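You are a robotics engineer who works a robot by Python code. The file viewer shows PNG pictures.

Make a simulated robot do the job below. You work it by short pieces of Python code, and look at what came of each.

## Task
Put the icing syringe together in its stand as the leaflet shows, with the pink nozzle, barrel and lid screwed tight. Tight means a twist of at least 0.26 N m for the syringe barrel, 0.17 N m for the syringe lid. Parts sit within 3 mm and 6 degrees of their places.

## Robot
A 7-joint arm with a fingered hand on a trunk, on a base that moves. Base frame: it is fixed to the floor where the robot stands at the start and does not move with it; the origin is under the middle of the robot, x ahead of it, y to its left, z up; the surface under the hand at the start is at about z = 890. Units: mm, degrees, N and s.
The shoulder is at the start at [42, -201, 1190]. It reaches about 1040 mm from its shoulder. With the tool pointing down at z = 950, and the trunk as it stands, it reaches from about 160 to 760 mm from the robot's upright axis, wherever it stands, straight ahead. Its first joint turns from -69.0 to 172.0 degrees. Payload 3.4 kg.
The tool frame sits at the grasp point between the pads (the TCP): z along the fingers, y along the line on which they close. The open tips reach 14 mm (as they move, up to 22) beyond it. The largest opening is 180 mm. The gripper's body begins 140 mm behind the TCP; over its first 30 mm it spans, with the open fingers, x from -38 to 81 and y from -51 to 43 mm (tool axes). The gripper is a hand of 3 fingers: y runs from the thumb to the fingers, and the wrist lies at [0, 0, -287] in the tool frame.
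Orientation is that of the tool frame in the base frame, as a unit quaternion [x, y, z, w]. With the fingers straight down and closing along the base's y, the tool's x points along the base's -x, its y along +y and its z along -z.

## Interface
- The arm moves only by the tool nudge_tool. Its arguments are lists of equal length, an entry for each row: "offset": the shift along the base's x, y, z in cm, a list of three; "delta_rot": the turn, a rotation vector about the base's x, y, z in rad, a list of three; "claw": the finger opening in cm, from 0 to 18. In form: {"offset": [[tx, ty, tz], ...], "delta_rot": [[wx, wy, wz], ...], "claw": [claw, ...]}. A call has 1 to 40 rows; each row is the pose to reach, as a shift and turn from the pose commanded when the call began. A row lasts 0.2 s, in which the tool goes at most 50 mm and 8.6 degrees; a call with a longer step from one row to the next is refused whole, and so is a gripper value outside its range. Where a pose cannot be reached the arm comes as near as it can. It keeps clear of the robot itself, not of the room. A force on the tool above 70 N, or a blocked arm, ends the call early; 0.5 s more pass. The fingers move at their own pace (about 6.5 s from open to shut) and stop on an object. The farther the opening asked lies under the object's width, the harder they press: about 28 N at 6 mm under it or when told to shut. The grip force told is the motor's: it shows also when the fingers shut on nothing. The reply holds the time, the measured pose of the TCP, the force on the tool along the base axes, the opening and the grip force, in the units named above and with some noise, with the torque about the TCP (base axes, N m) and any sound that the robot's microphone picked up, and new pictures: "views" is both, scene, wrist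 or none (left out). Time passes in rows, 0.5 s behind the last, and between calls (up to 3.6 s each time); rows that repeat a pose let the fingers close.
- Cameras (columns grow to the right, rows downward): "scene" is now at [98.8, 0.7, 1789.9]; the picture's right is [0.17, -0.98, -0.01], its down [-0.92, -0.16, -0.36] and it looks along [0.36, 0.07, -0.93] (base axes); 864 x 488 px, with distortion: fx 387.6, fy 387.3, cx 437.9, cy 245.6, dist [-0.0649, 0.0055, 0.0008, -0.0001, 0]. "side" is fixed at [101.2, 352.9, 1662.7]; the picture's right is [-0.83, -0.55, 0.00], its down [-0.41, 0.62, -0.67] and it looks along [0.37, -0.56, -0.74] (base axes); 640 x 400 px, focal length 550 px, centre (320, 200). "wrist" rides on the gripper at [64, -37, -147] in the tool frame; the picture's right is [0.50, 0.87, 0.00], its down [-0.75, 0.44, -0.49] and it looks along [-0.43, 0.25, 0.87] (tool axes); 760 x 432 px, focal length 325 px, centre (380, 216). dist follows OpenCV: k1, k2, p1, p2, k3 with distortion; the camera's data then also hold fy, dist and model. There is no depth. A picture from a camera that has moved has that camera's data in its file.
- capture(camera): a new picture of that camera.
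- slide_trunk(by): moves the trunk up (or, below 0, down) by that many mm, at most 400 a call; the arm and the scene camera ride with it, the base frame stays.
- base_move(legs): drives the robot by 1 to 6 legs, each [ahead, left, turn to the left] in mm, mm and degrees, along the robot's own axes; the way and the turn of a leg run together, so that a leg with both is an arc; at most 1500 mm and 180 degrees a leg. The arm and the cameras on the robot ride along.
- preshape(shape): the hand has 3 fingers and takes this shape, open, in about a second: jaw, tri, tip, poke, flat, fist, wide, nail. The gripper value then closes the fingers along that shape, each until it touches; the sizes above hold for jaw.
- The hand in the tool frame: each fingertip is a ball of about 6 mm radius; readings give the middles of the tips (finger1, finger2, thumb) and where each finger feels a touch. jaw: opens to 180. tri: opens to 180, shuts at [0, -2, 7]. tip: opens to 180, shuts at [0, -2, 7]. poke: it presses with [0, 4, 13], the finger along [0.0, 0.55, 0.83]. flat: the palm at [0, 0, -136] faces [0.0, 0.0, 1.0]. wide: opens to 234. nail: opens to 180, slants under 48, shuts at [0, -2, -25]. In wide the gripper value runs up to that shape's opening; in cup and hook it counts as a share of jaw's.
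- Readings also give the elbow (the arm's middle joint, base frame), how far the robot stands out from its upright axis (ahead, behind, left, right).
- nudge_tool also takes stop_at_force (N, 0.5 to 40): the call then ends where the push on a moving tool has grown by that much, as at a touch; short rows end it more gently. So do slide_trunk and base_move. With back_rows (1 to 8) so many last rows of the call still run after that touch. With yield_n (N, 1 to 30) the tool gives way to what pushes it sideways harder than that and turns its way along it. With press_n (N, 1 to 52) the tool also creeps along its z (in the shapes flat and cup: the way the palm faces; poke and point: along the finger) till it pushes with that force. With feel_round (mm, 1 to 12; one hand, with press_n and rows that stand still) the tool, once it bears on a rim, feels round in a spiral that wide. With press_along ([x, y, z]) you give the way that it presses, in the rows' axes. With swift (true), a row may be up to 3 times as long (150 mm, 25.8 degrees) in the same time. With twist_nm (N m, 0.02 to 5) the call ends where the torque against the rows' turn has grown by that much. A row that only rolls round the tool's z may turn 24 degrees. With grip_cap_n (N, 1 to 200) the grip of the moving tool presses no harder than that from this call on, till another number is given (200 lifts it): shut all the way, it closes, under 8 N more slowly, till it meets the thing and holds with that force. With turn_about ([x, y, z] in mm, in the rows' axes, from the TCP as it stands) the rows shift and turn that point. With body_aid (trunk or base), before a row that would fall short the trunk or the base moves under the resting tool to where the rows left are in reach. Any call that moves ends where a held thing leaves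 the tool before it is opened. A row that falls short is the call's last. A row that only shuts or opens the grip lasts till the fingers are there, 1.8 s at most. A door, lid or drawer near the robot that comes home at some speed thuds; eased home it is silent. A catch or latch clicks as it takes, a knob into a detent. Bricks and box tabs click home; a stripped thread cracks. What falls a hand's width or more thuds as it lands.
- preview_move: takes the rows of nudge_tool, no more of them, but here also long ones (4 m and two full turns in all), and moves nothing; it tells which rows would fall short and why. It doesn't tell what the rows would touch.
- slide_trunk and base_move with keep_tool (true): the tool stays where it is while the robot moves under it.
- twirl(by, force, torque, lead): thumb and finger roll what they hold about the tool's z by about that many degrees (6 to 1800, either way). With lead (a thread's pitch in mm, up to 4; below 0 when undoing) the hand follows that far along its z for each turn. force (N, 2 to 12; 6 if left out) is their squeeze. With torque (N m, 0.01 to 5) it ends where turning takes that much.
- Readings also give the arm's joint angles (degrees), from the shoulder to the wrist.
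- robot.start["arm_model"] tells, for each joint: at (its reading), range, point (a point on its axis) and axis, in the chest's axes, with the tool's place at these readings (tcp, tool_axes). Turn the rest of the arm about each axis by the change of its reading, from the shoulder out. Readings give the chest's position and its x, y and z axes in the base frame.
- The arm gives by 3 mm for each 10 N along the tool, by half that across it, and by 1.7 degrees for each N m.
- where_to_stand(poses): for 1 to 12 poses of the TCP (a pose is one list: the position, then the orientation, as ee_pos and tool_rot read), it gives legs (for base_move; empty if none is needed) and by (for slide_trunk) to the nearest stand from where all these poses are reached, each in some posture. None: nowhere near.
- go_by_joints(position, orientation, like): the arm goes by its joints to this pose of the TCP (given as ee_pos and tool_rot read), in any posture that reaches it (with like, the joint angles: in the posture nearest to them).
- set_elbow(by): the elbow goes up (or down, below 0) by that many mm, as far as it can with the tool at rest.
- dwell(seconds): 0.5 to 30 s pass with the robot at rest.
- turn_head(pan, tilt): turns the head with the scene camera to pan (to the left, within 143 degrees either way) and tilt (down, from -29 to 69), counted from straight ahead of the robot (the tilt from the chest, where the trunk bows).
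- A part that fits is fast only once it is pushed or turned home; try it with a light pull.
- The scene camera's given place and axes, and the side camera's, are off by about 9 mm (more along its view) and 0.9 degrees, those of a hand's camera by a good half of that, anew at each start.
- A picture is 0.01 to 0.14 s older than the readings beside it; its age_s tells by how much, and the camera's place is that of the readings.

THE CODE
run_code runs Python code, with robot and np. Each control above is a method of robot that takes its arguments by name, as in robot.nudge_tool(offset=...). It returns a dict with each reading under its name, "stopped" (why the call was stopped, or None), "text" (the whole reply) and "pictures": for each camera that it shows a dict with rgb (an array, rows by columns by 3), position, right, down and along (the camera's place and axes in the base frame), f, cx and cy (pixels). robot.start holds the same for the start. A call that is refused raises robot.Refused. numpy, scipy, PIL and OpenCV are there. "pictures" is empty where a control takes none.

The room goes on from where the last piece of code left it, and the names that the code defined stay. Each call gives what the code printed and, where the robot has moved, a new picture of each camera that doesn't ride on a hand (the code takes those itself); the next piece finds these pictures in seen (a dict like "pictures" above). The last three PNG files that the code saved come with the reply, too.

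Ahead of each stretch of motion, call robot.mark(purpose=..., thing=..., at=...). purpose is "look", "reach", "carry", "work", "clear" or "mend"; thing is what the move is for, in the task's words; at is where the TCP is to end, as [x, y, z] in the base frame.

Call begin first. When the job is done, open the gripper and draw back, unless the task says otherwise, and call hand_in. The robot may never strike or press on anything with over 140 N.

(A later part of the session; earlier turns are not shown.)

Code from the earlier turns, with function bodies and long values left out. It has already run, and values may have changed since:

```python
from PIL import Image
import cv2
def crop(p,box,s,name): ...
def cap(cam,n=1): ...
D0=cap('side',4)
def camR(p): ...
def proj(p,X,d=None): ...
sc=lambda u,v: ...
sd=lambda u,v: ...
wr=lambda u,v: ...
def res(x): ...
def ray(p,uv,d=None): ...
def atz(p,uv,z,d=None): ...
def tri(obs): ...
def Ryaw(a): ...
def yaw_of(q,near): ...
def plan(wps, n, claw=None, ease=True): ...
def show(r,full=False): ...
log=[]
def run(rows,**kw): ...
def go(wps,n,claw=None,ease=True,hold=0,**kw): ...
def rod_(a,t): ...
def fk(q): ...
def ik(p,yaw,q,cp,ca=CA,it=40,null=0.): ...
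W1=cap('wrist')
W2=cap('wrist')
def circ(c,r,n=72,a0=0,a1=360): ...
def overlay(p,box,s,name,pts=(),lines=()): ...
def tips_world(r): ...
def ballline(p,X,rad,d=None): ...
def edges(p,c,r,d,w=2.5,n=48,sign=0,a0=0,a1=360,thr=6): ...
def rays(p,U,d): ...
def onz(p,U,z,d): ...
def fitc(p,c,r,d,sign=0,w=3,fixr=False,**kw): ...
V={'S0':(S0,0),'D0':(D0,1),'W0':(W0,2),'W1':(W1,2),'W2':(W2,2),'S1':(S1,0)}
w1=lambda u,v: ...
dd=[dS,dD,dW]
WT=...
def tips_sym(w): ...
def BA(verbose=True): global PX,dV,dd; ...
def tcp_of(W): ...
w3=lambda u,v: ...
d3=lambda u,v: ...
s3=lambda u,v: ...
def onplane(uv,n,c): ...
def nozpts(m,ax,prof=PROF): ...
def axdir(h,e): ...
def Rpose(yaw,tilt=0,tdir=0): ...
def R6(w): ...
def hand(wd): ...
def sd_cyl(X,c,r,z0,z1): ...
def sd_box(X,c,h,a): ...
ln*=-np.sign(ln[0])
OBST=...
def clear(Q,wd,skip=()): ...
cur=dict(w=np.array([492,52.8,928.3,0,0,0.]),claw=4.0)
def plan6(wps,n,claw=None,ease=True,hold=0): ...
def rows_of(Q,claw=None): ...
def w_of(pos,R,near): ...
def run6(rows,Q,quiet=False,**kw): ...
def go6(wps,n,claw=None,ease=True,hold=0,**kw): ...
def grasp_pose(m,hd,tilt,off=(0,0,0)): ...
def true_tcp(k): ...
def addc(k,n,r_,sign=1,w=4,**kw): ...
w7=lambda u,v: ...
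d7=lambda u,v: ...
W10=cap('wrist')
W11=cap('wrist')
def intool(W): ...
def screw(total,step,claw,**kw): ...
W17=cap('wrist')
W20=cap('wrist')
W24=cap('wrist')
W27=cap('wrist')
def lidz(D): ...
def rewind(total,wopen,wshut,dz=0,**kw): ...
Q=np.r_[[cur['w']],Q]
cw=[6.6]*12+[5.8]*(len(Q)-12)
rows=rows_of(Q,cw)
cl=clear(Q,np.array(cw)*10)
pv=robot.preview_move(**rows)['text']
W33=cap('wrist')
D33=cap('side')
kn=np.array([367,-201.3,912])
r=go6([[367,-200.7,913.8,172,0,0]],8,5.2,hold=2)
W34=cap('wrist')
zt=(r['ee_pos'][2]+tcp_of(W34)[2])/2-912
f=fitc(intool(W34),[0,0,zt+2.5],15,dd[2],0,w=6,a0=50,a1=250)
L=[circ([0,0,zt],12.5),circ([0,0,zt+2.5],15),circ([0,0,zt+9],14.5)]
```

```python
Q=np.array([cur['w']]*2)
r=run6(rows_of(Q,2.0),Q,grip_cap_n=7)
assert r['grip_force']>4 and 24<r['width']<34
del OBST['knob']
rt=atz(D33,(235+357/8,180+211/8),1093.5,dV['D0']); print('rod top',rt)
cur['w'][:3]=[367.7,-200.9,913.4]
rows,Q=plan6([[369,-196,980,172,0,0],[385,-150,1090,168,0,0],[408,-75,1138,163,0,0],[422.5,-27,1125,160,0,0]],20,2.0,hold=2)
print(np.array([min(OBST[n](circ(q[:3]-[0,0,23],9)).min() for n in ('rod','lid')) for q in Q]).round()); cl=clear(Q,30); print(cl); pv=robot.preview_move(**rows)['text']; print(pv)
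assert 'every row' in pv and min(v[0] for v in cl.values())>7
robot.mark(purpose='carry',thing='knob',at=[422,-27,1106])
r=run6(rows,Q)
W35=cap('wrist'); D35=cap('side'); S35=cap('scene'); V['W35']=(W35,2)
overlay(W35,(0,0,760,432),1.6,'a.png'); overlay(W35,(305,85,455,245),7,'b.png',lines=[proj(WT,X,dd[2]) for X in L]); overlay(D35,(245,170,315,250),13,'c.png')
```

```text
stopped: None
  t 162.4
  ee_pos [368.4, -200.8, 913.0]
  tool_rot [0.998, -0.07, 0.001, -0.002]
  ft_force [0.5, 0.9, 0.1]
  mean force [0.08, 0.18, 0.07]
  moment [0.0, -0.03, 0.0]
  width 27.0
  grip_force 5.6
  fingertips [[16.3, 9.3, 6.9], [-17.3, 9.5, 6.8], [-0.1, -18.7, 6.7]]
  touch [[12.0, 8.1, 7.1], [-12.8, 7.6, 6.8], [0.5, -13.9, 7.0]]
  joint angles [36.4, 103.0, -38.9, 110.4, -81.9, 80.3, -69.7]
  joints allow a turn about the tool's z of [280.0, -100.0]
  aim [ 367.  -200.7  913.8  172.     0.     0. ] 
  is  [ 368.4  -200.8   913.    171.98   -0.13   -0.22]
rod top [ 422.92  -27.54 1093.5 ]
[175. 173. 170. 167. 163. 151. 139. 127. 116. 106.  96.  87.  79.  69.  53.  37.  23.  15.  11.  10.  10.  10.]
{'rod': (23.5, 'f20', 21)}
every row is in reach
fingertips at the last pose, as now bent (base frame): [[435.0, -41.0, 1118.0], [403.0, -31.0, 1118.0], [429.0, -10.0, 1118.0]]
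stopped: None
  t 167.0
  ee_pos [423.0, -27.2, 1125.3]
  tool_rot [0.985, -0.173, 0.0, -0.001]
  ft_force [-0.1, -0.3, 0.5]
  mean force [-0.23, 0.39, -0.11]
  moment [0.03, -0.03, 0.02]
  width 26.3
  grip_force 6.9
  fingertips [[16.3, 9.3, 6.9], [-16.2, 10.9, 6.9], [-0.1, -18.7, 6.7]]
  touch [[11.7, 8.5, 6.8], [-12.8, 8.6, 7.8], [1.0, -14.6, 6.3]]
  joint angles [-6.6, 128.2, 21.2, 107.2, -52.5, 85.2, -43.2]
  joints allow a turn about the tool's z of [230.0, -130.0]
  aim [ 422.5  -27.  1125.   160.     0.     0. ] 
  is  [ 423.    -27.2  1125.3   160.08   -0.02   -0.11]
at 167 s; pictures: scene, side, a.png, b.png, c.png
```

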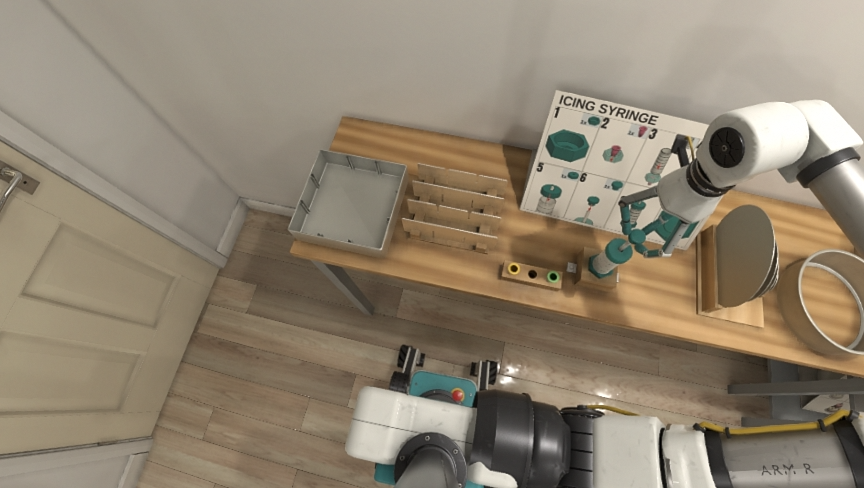

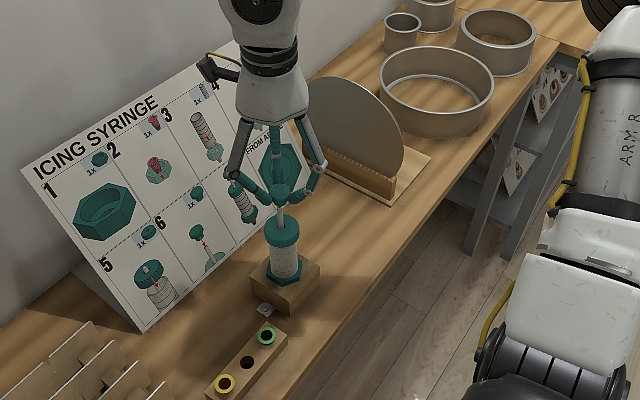

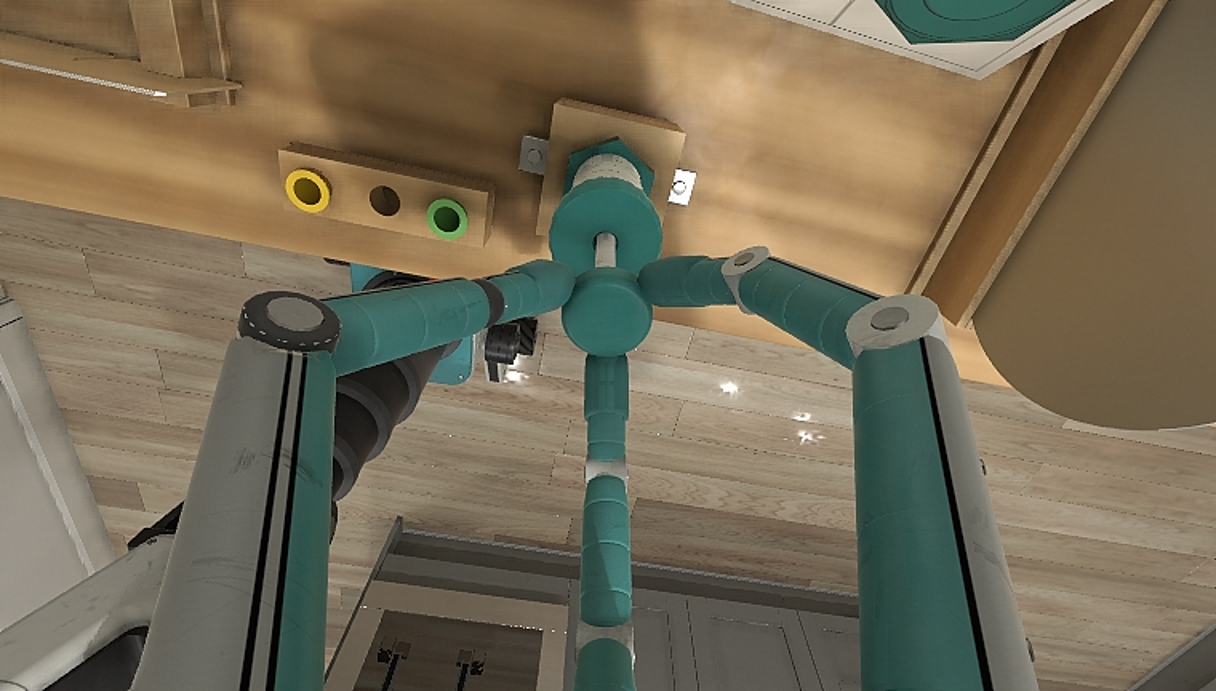

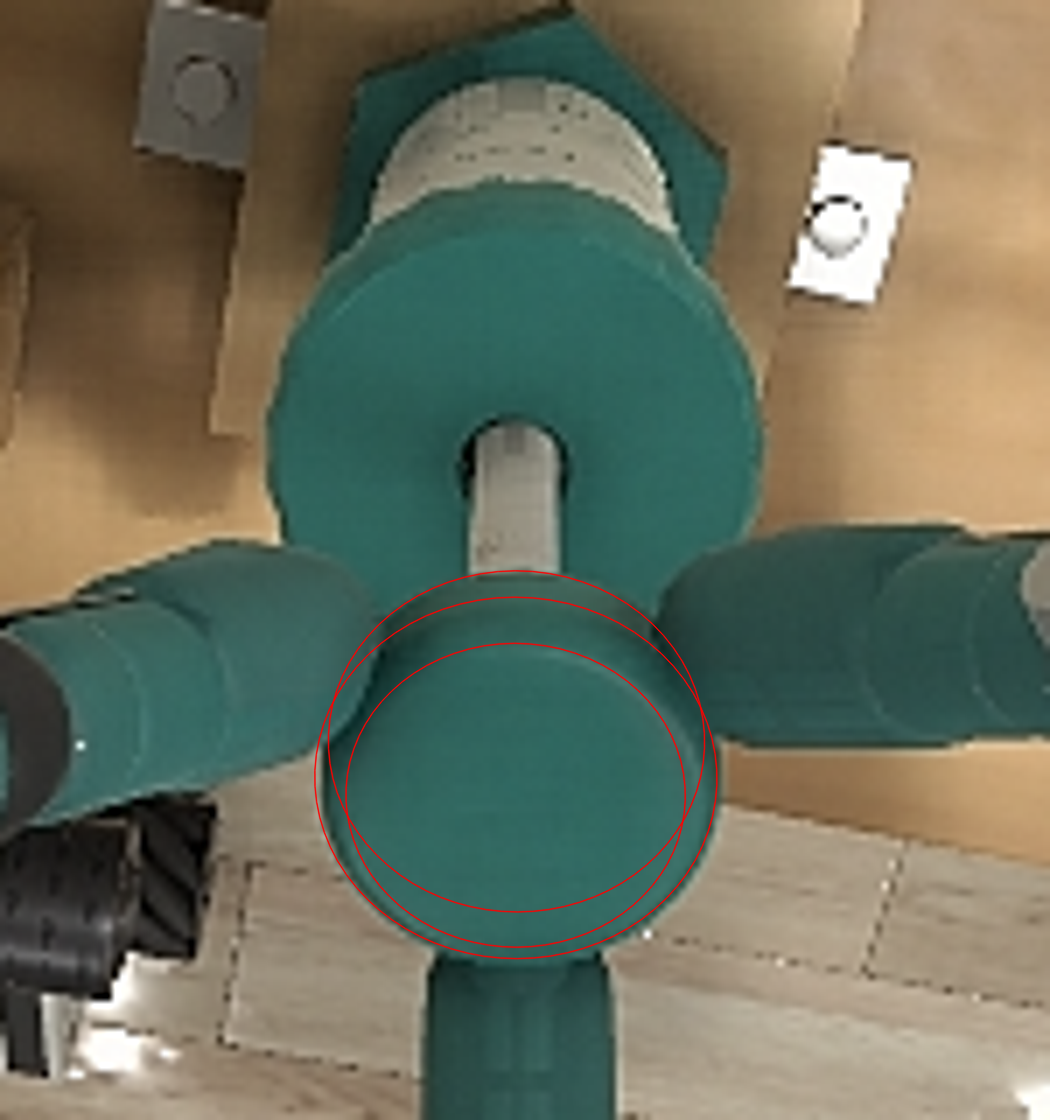

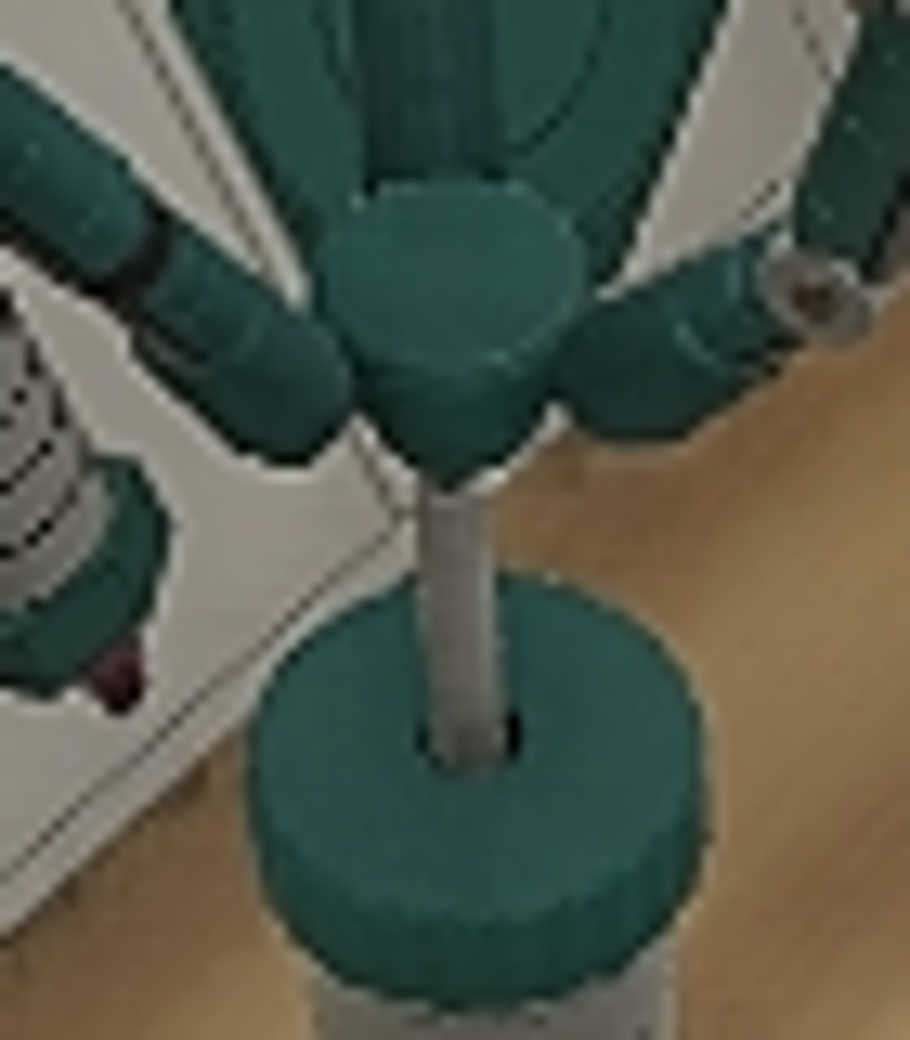

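```python
addc('W35','green',8.7);addc('W35','hole',10.3);addc('W35','yel',8.7)
BA(False); T=true_tcp('W35'); print(T)
w=cur['w']+[0,0.2,-24,0,0,0]
r=go6([w],14,2.0,ease=False,stop_at_force=3.0,grip_cap_n=10)
W36=cap('wrist'); D36=cap('side')
overlay(W36,(305,85,455,245),7,'b.png',lines=[proj(WT,X,dd[2]) for X in L]); overlay(D36,(245,170,315,250),13,'c.png')
```

```text
W35 green [ 0.82 -0.87  0.  ] 8.61 48 0.15
W35 hole [ 0.65 -1.14  0.  ] 10.24 48 0.1
W35 yel [ 0.7  -1.44  0.  ] 8.66 48 0.15
[ 422.53  -28.17 1125.95  160.02    0.17   -0.17]
stopped: stopped in row 13: the force on the tool changed by as much as was asked; the commanded pose now lies on the row's line, as far along as the tool got
  t 170.1
  ee_pos [423.2, -26.6, 1106.8]
  tool_rot [0.985, -0.173, -0.001, -0.002]
  ft_force [0.1, 0.5, 0.2]
  moment [-0.02, 0.03, -0.03]
  width 26.9
  grip_force 9.8
  fingertips [[16.8, 10.3, 7.7], [-16.2, 10.9, 6.9], [-0.1, -17.2, 6.6]]
  touch [[12.0, 7.1, 6.7], [-12.7, 8.6, 7.5], [0.6, -13.9, 6.6]]
  joint angles [-7.6, 127.5, 20.4, 108.8, -53.8, 83.1, -42.5]
  joints allow a turn about the tool's z of [230.0, -140.0]
  heard snap
  stopped in row 13 the force on the tool changed by as much as was asked; the commanded pose now lies on the row's line, as far along as the tool got
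  aim [ 422.5  -26.8 1101.   160.     0.     0. ] 
  is  [ 423.2   -26.6  1106.8   160.08    0.07   -0.25]
at 170 s; pictures: scene, side, b.png, c.png
```

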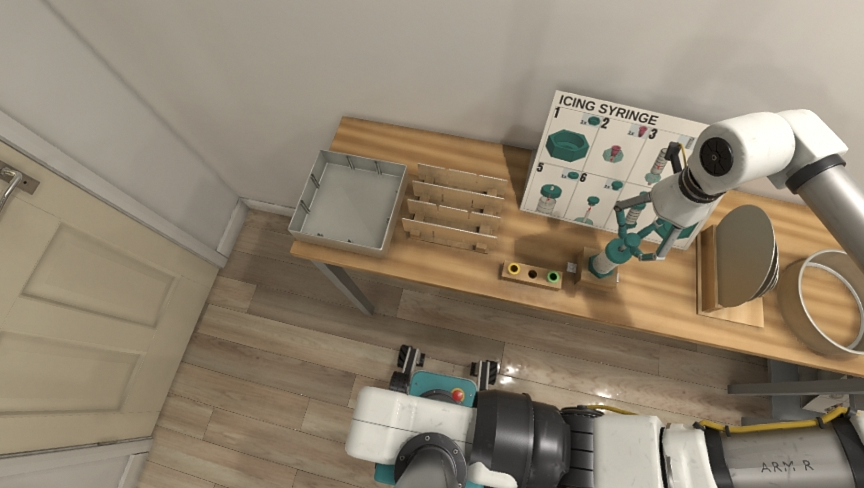

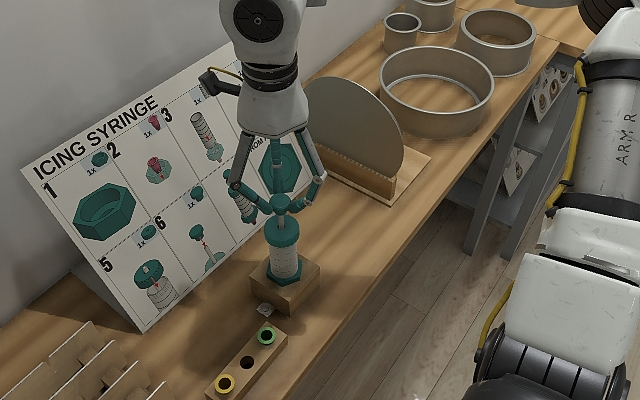

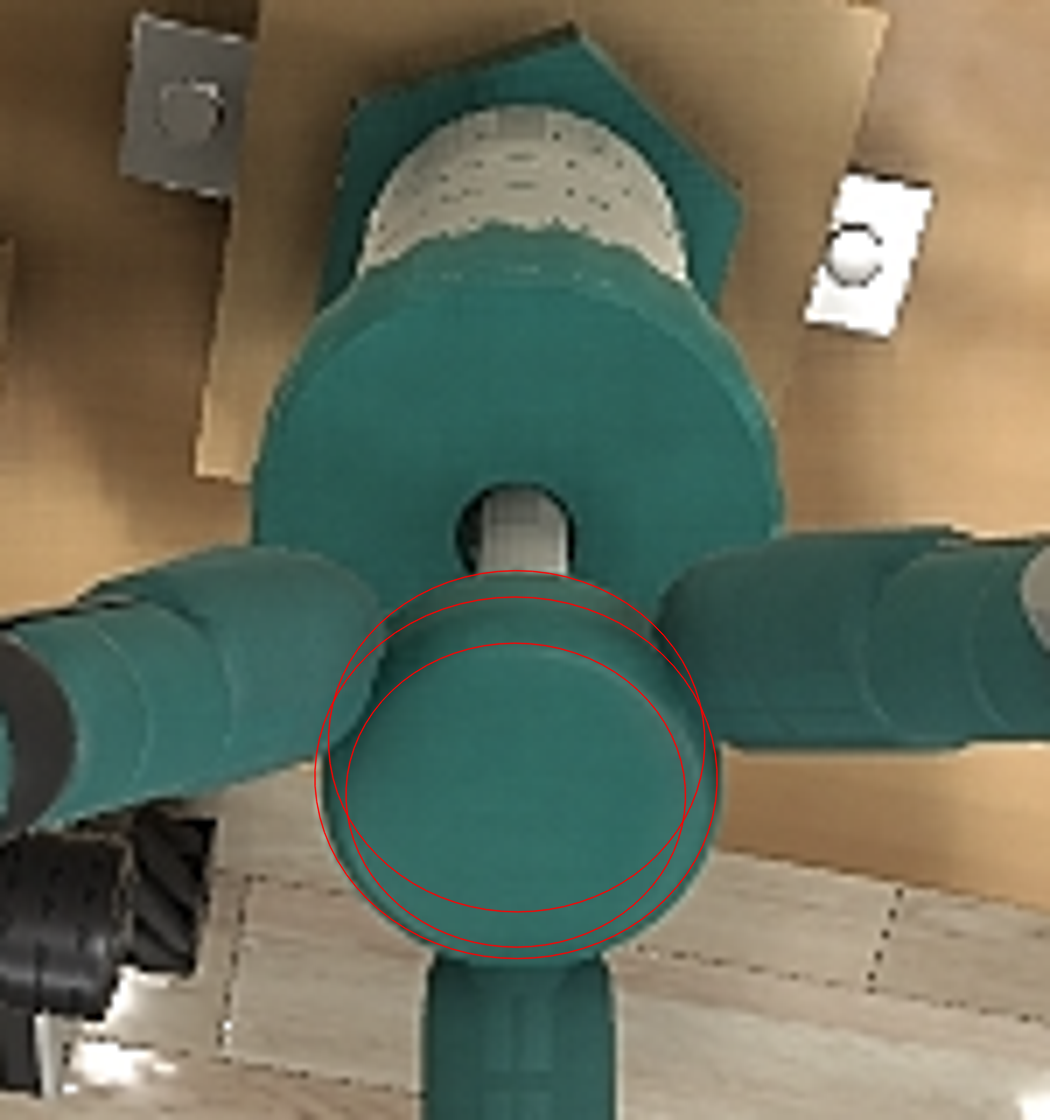

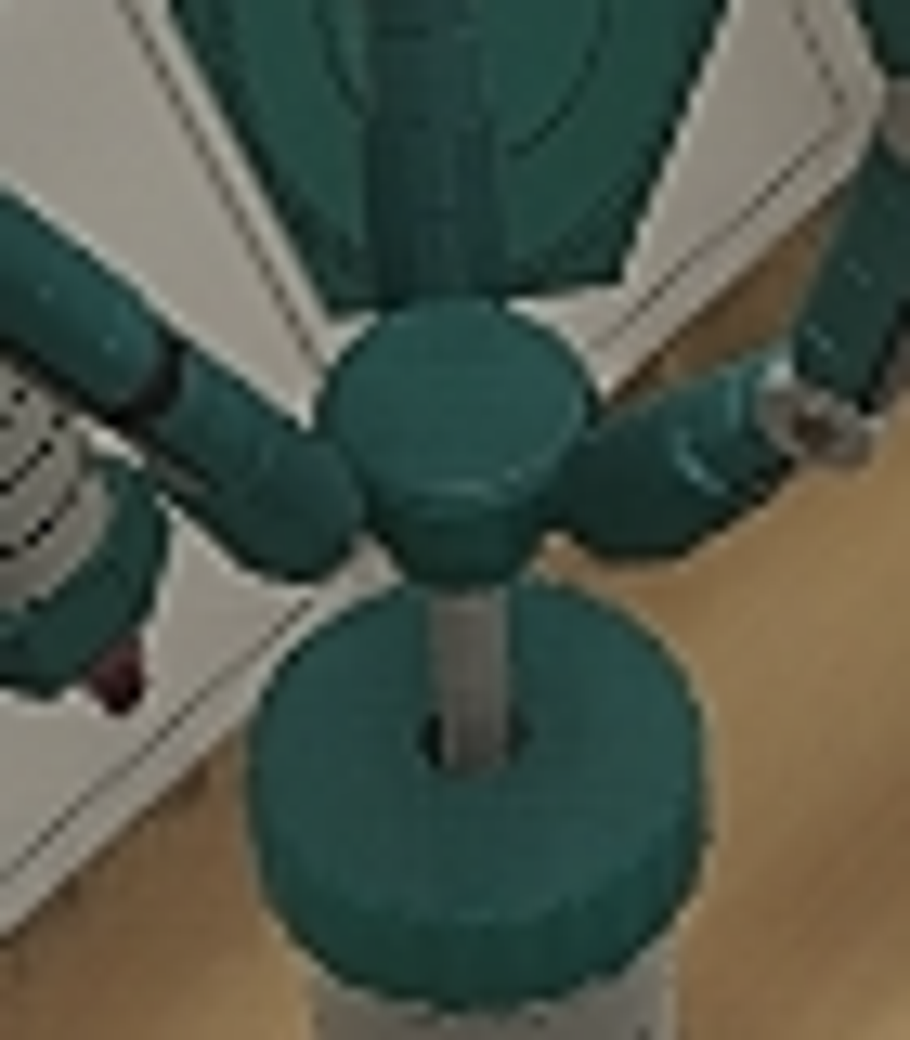

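```python
robot.mark(purpose='work',thing='knob',at=[422,-27,1105])
Q=np.array([cur['w']]*6)
r=run6(rows_of(Q,2.0),Q,press_n=10,grip_cap_n=15)
W37=cap('wrist'); D37=cap('side')
overlay(W37,(305,85,455,245),7,'b.png',lines=[proj(WT,X,dd[2]) for X in L]); overlay(D37,(245,170,315,250),13,'c.png')
```

```text
stopped: None
  t 171.4
  ee_pos [422.8, -26.4, 1105.4]
  tool_rot [0.985, -0.173, 0.003, -0.002]
  ft_force [0.1, 0.1, 9.2]
  mean force [0.21, 0.01, 7.96]
  moment [-0.01, 0.0, -0.05]
  width 28.1
  grip_force 14.9
  fingertips [[14.6, 9.0, 6.3], [-15.6, 9.1, 5.8], [-0.1, -17.2, 6.6]]
  touch [[11.8, 7.9, 6.3], [-13.1, 7.7, 5.6], [0.3, -14.0, 6.1]]
  joint angles [-7.8, 127.5, 20.4, 108.8, -54.0, 82.7, -42.4]
  joints allow a turn about the tool's z of [230.0, -140.0]
  aim [ 423.2   -26.6  1106.8   160.08    0.07   -0.25] 
  is  [ 422.8   -26.4  1105.4   160.08   -0.38   -0.17]
at 171 s; pictures: scene, side, b.png, c.png
```

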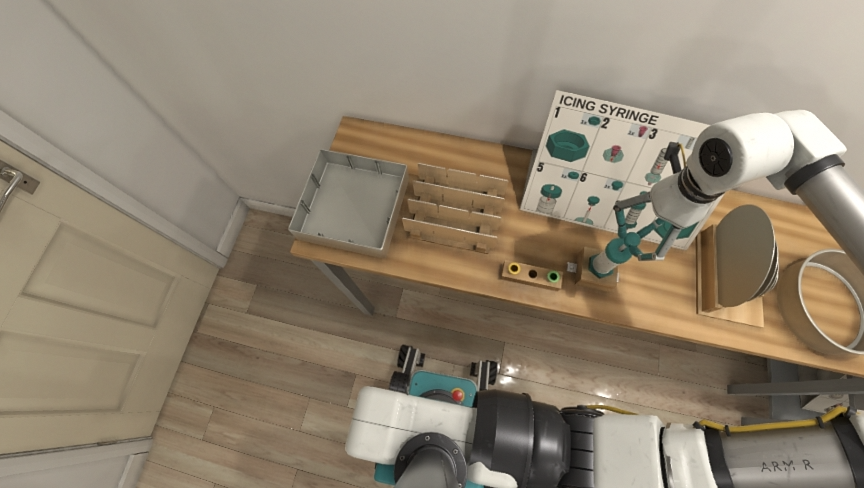

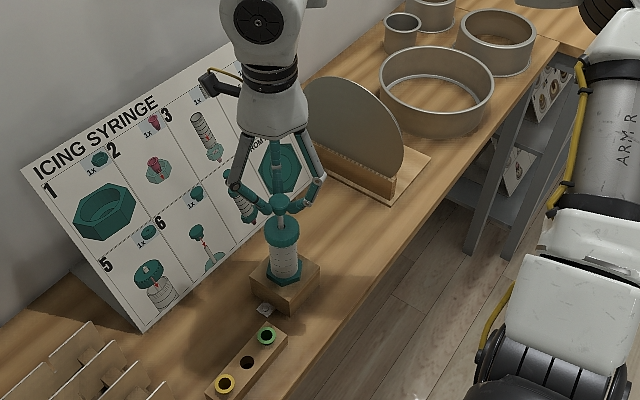

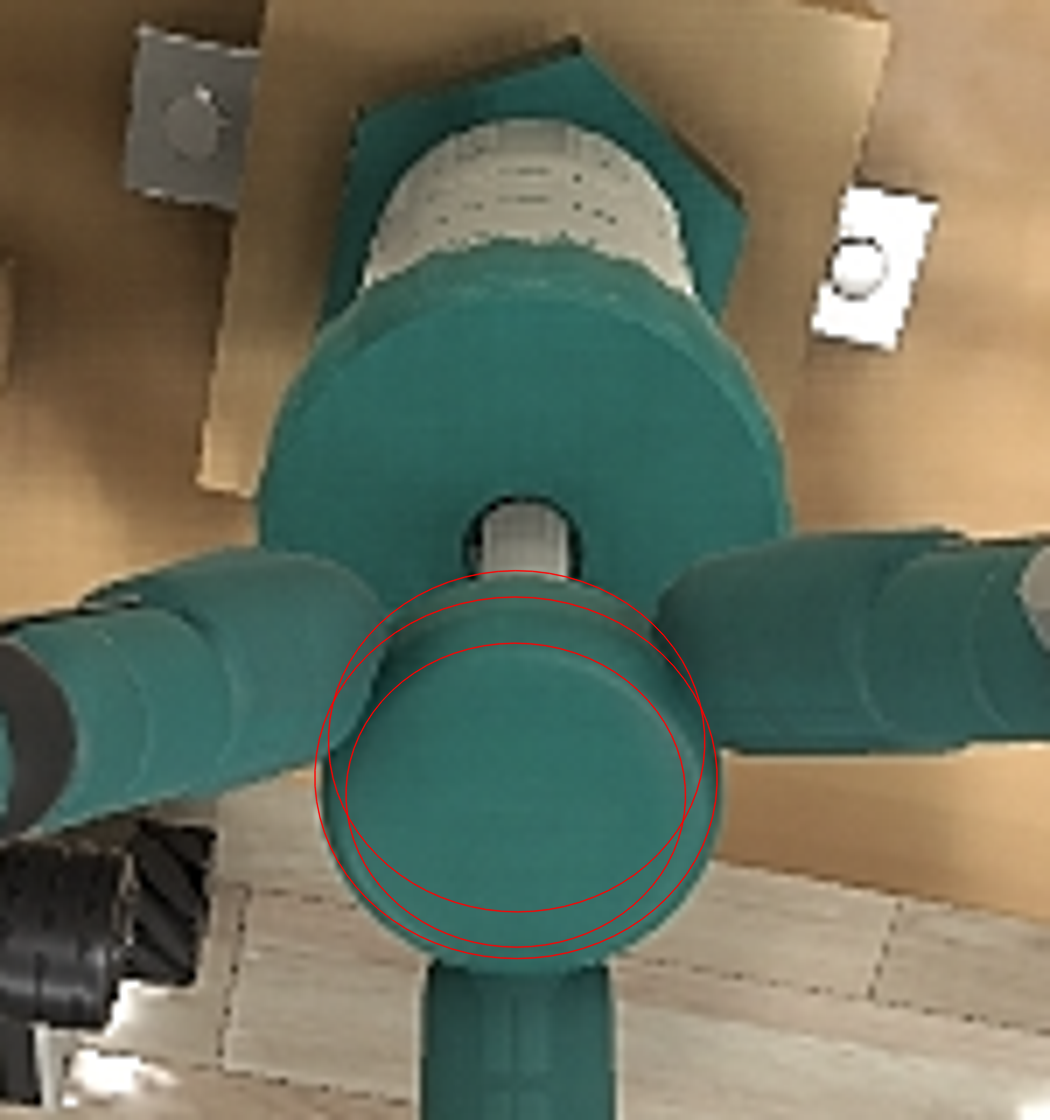

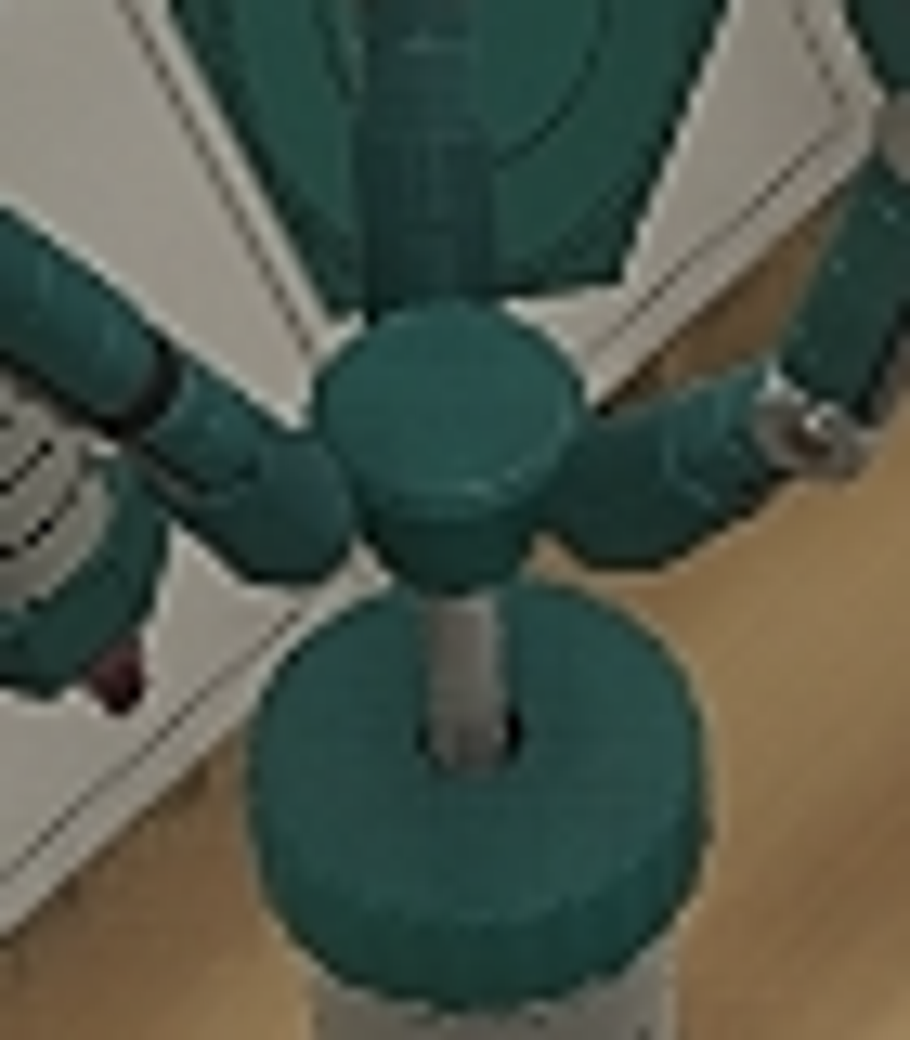

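```python
rows,Q=plan6([[421,-29,1145,160,0,0],[375,-100,1215,160,0,0]],9,8.0)
Q=np.r_[[cur['w']],Q]; rows=rows_of(Q,[6.0]+[8.0]*(len(Q)-1))
assert 'every row' in robot.preview_move(**rows)['text']
robot.mark(purpose='clear',thing='icing syringe',at=[375,-100,1215])
r=run6(rows,Q)
W38=cap('wrist'); D38=cap('side'); S38=cap('scene')
print([ (x[2]['t'],x[2]['heard']) for x in log if 'heard' in x[2]], lidz(D38))
cx=np.array([422.2,-27.0]); Lw=[circ([*cx,1105],13),circ([*cx,1049.5],24.8),circ([*cx,950],21.4)]
Image.fromarray(np.hstack([overlay(D38,(215,160,330,320),6,None),overlay(D38,(215,160,330,320),6,None,lines=[proj(D38,X,dV['D0']) for X in Lw])])).save('a.png')
overlay(W38,(0,0,760,432),1.6,'b.png')
# leaflet's finished picture, rectified, for comparison of proportions
o=np.array([552,162,897.]); ex=np.array([669,-266,1160.])-[700,151,1160]; ex/=np.linalg.norm(ex); ey=np.cross(ln,ex); ey*=np.sign(ey[2])
U,Vv=np.meshgrid(np.arange(205,320,.15),np.arange(150,0,-.15)); X=o+U.reshape(-1,1)*ex+Vv.reshape(-1,1)*ey; q=proj(W2,X,dV['W2']).reshape(*U.shape,2).astype(np.float32)-.5
Image.fromarray(cv2.remap(W2['rgb'],q[...,0],q[...,1],cv2.INTER_CUBIC)).save('c.png')
```

```text
stopped: None
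  t 175.8
  ee_pos [376.3, -99.9, 1210.9]
  tool_rot [0.985, -0.173, -0.001, 0.0]
  ft_force [-0.6, 0.2, 0.3]
  moment [-0.03, 0.01, -0.01]
  width 79.5
  grip_force 0.1
  fingertips [[40.0, 23.8, 6.9], [-40.3, 22.9, 6.9], [0.4, -46.3, 6.9]]
  joint angles [7.5, 122.8, 18.0, 100.1, -53.3, 102.4, -51.3]
  joints allow a turn about the tool's z of [240.0, -120.0]
  aim [ 375. -100. 1215.  160.    0.    0.] 
  is  [ 376.3   -99.9  1210.9   160.08    0.11   -0.02]
[(170.1, 'snap')] [ 422.11  -27.09 1049.08]
at 176 s; pictures: scene, side, a.png, b.png, c.png
```

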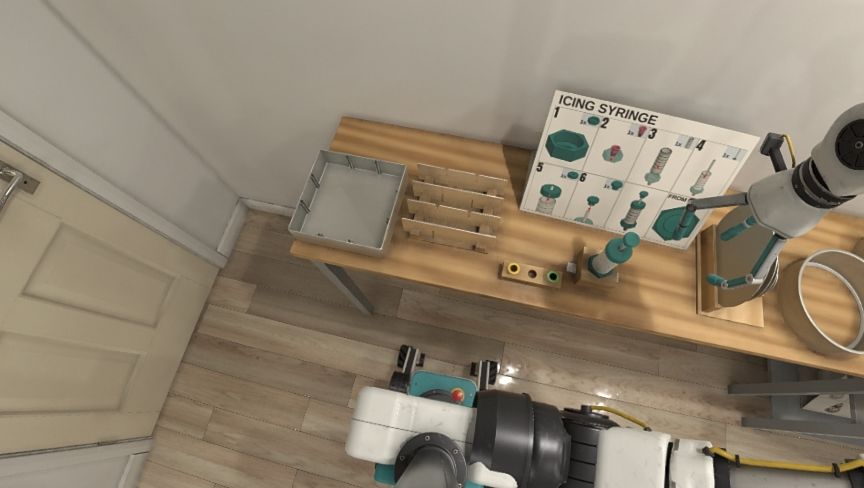

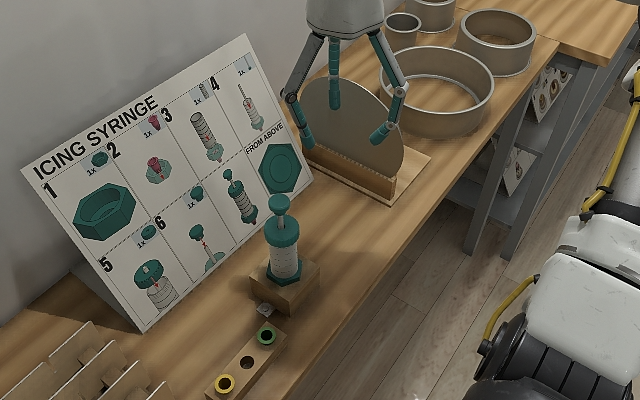

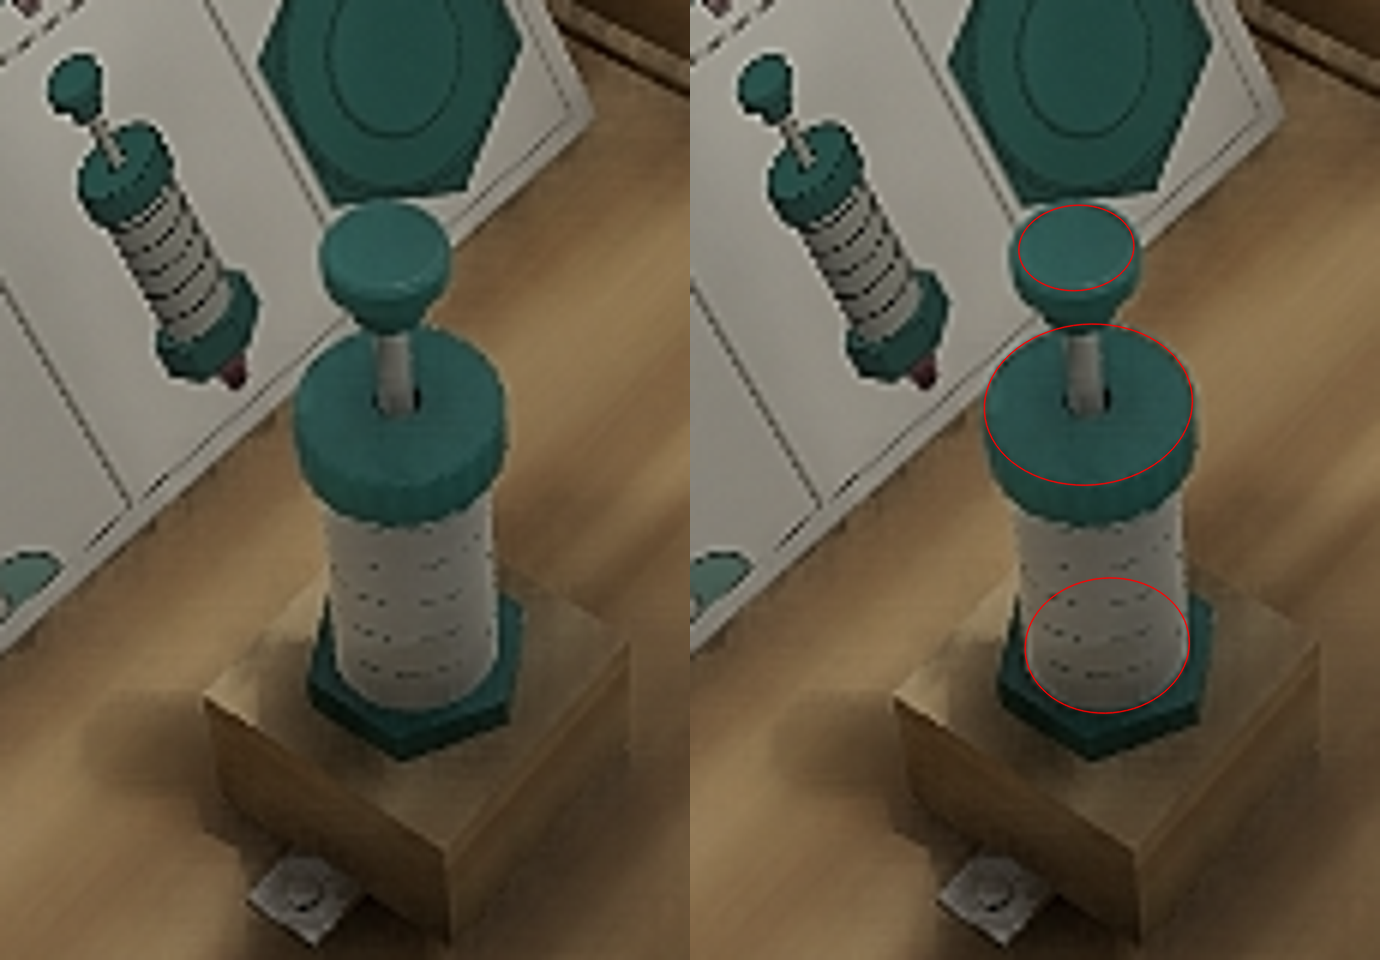

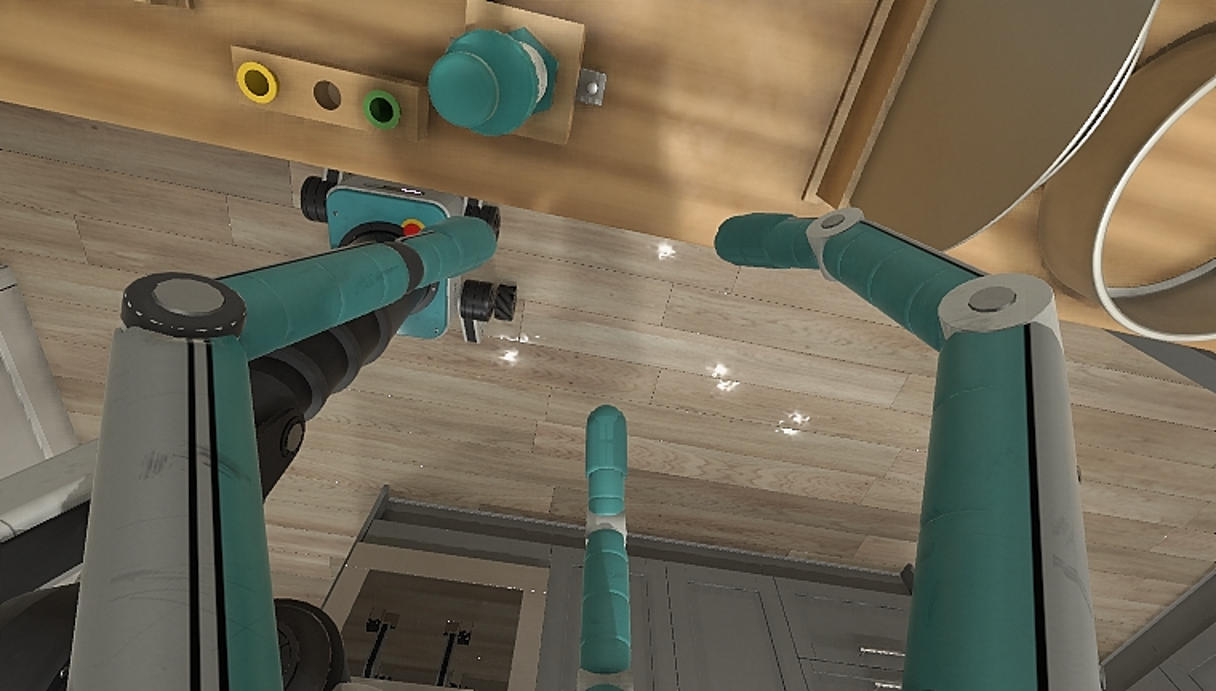

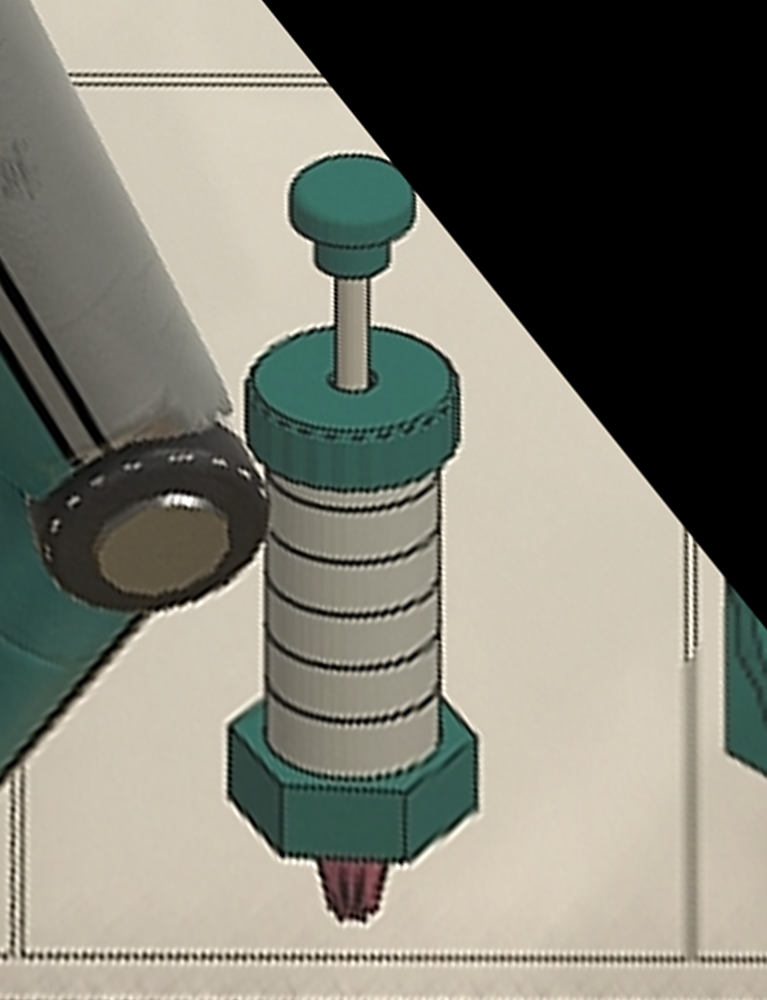

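Request:
hand_in()

```text
Handed in.
```

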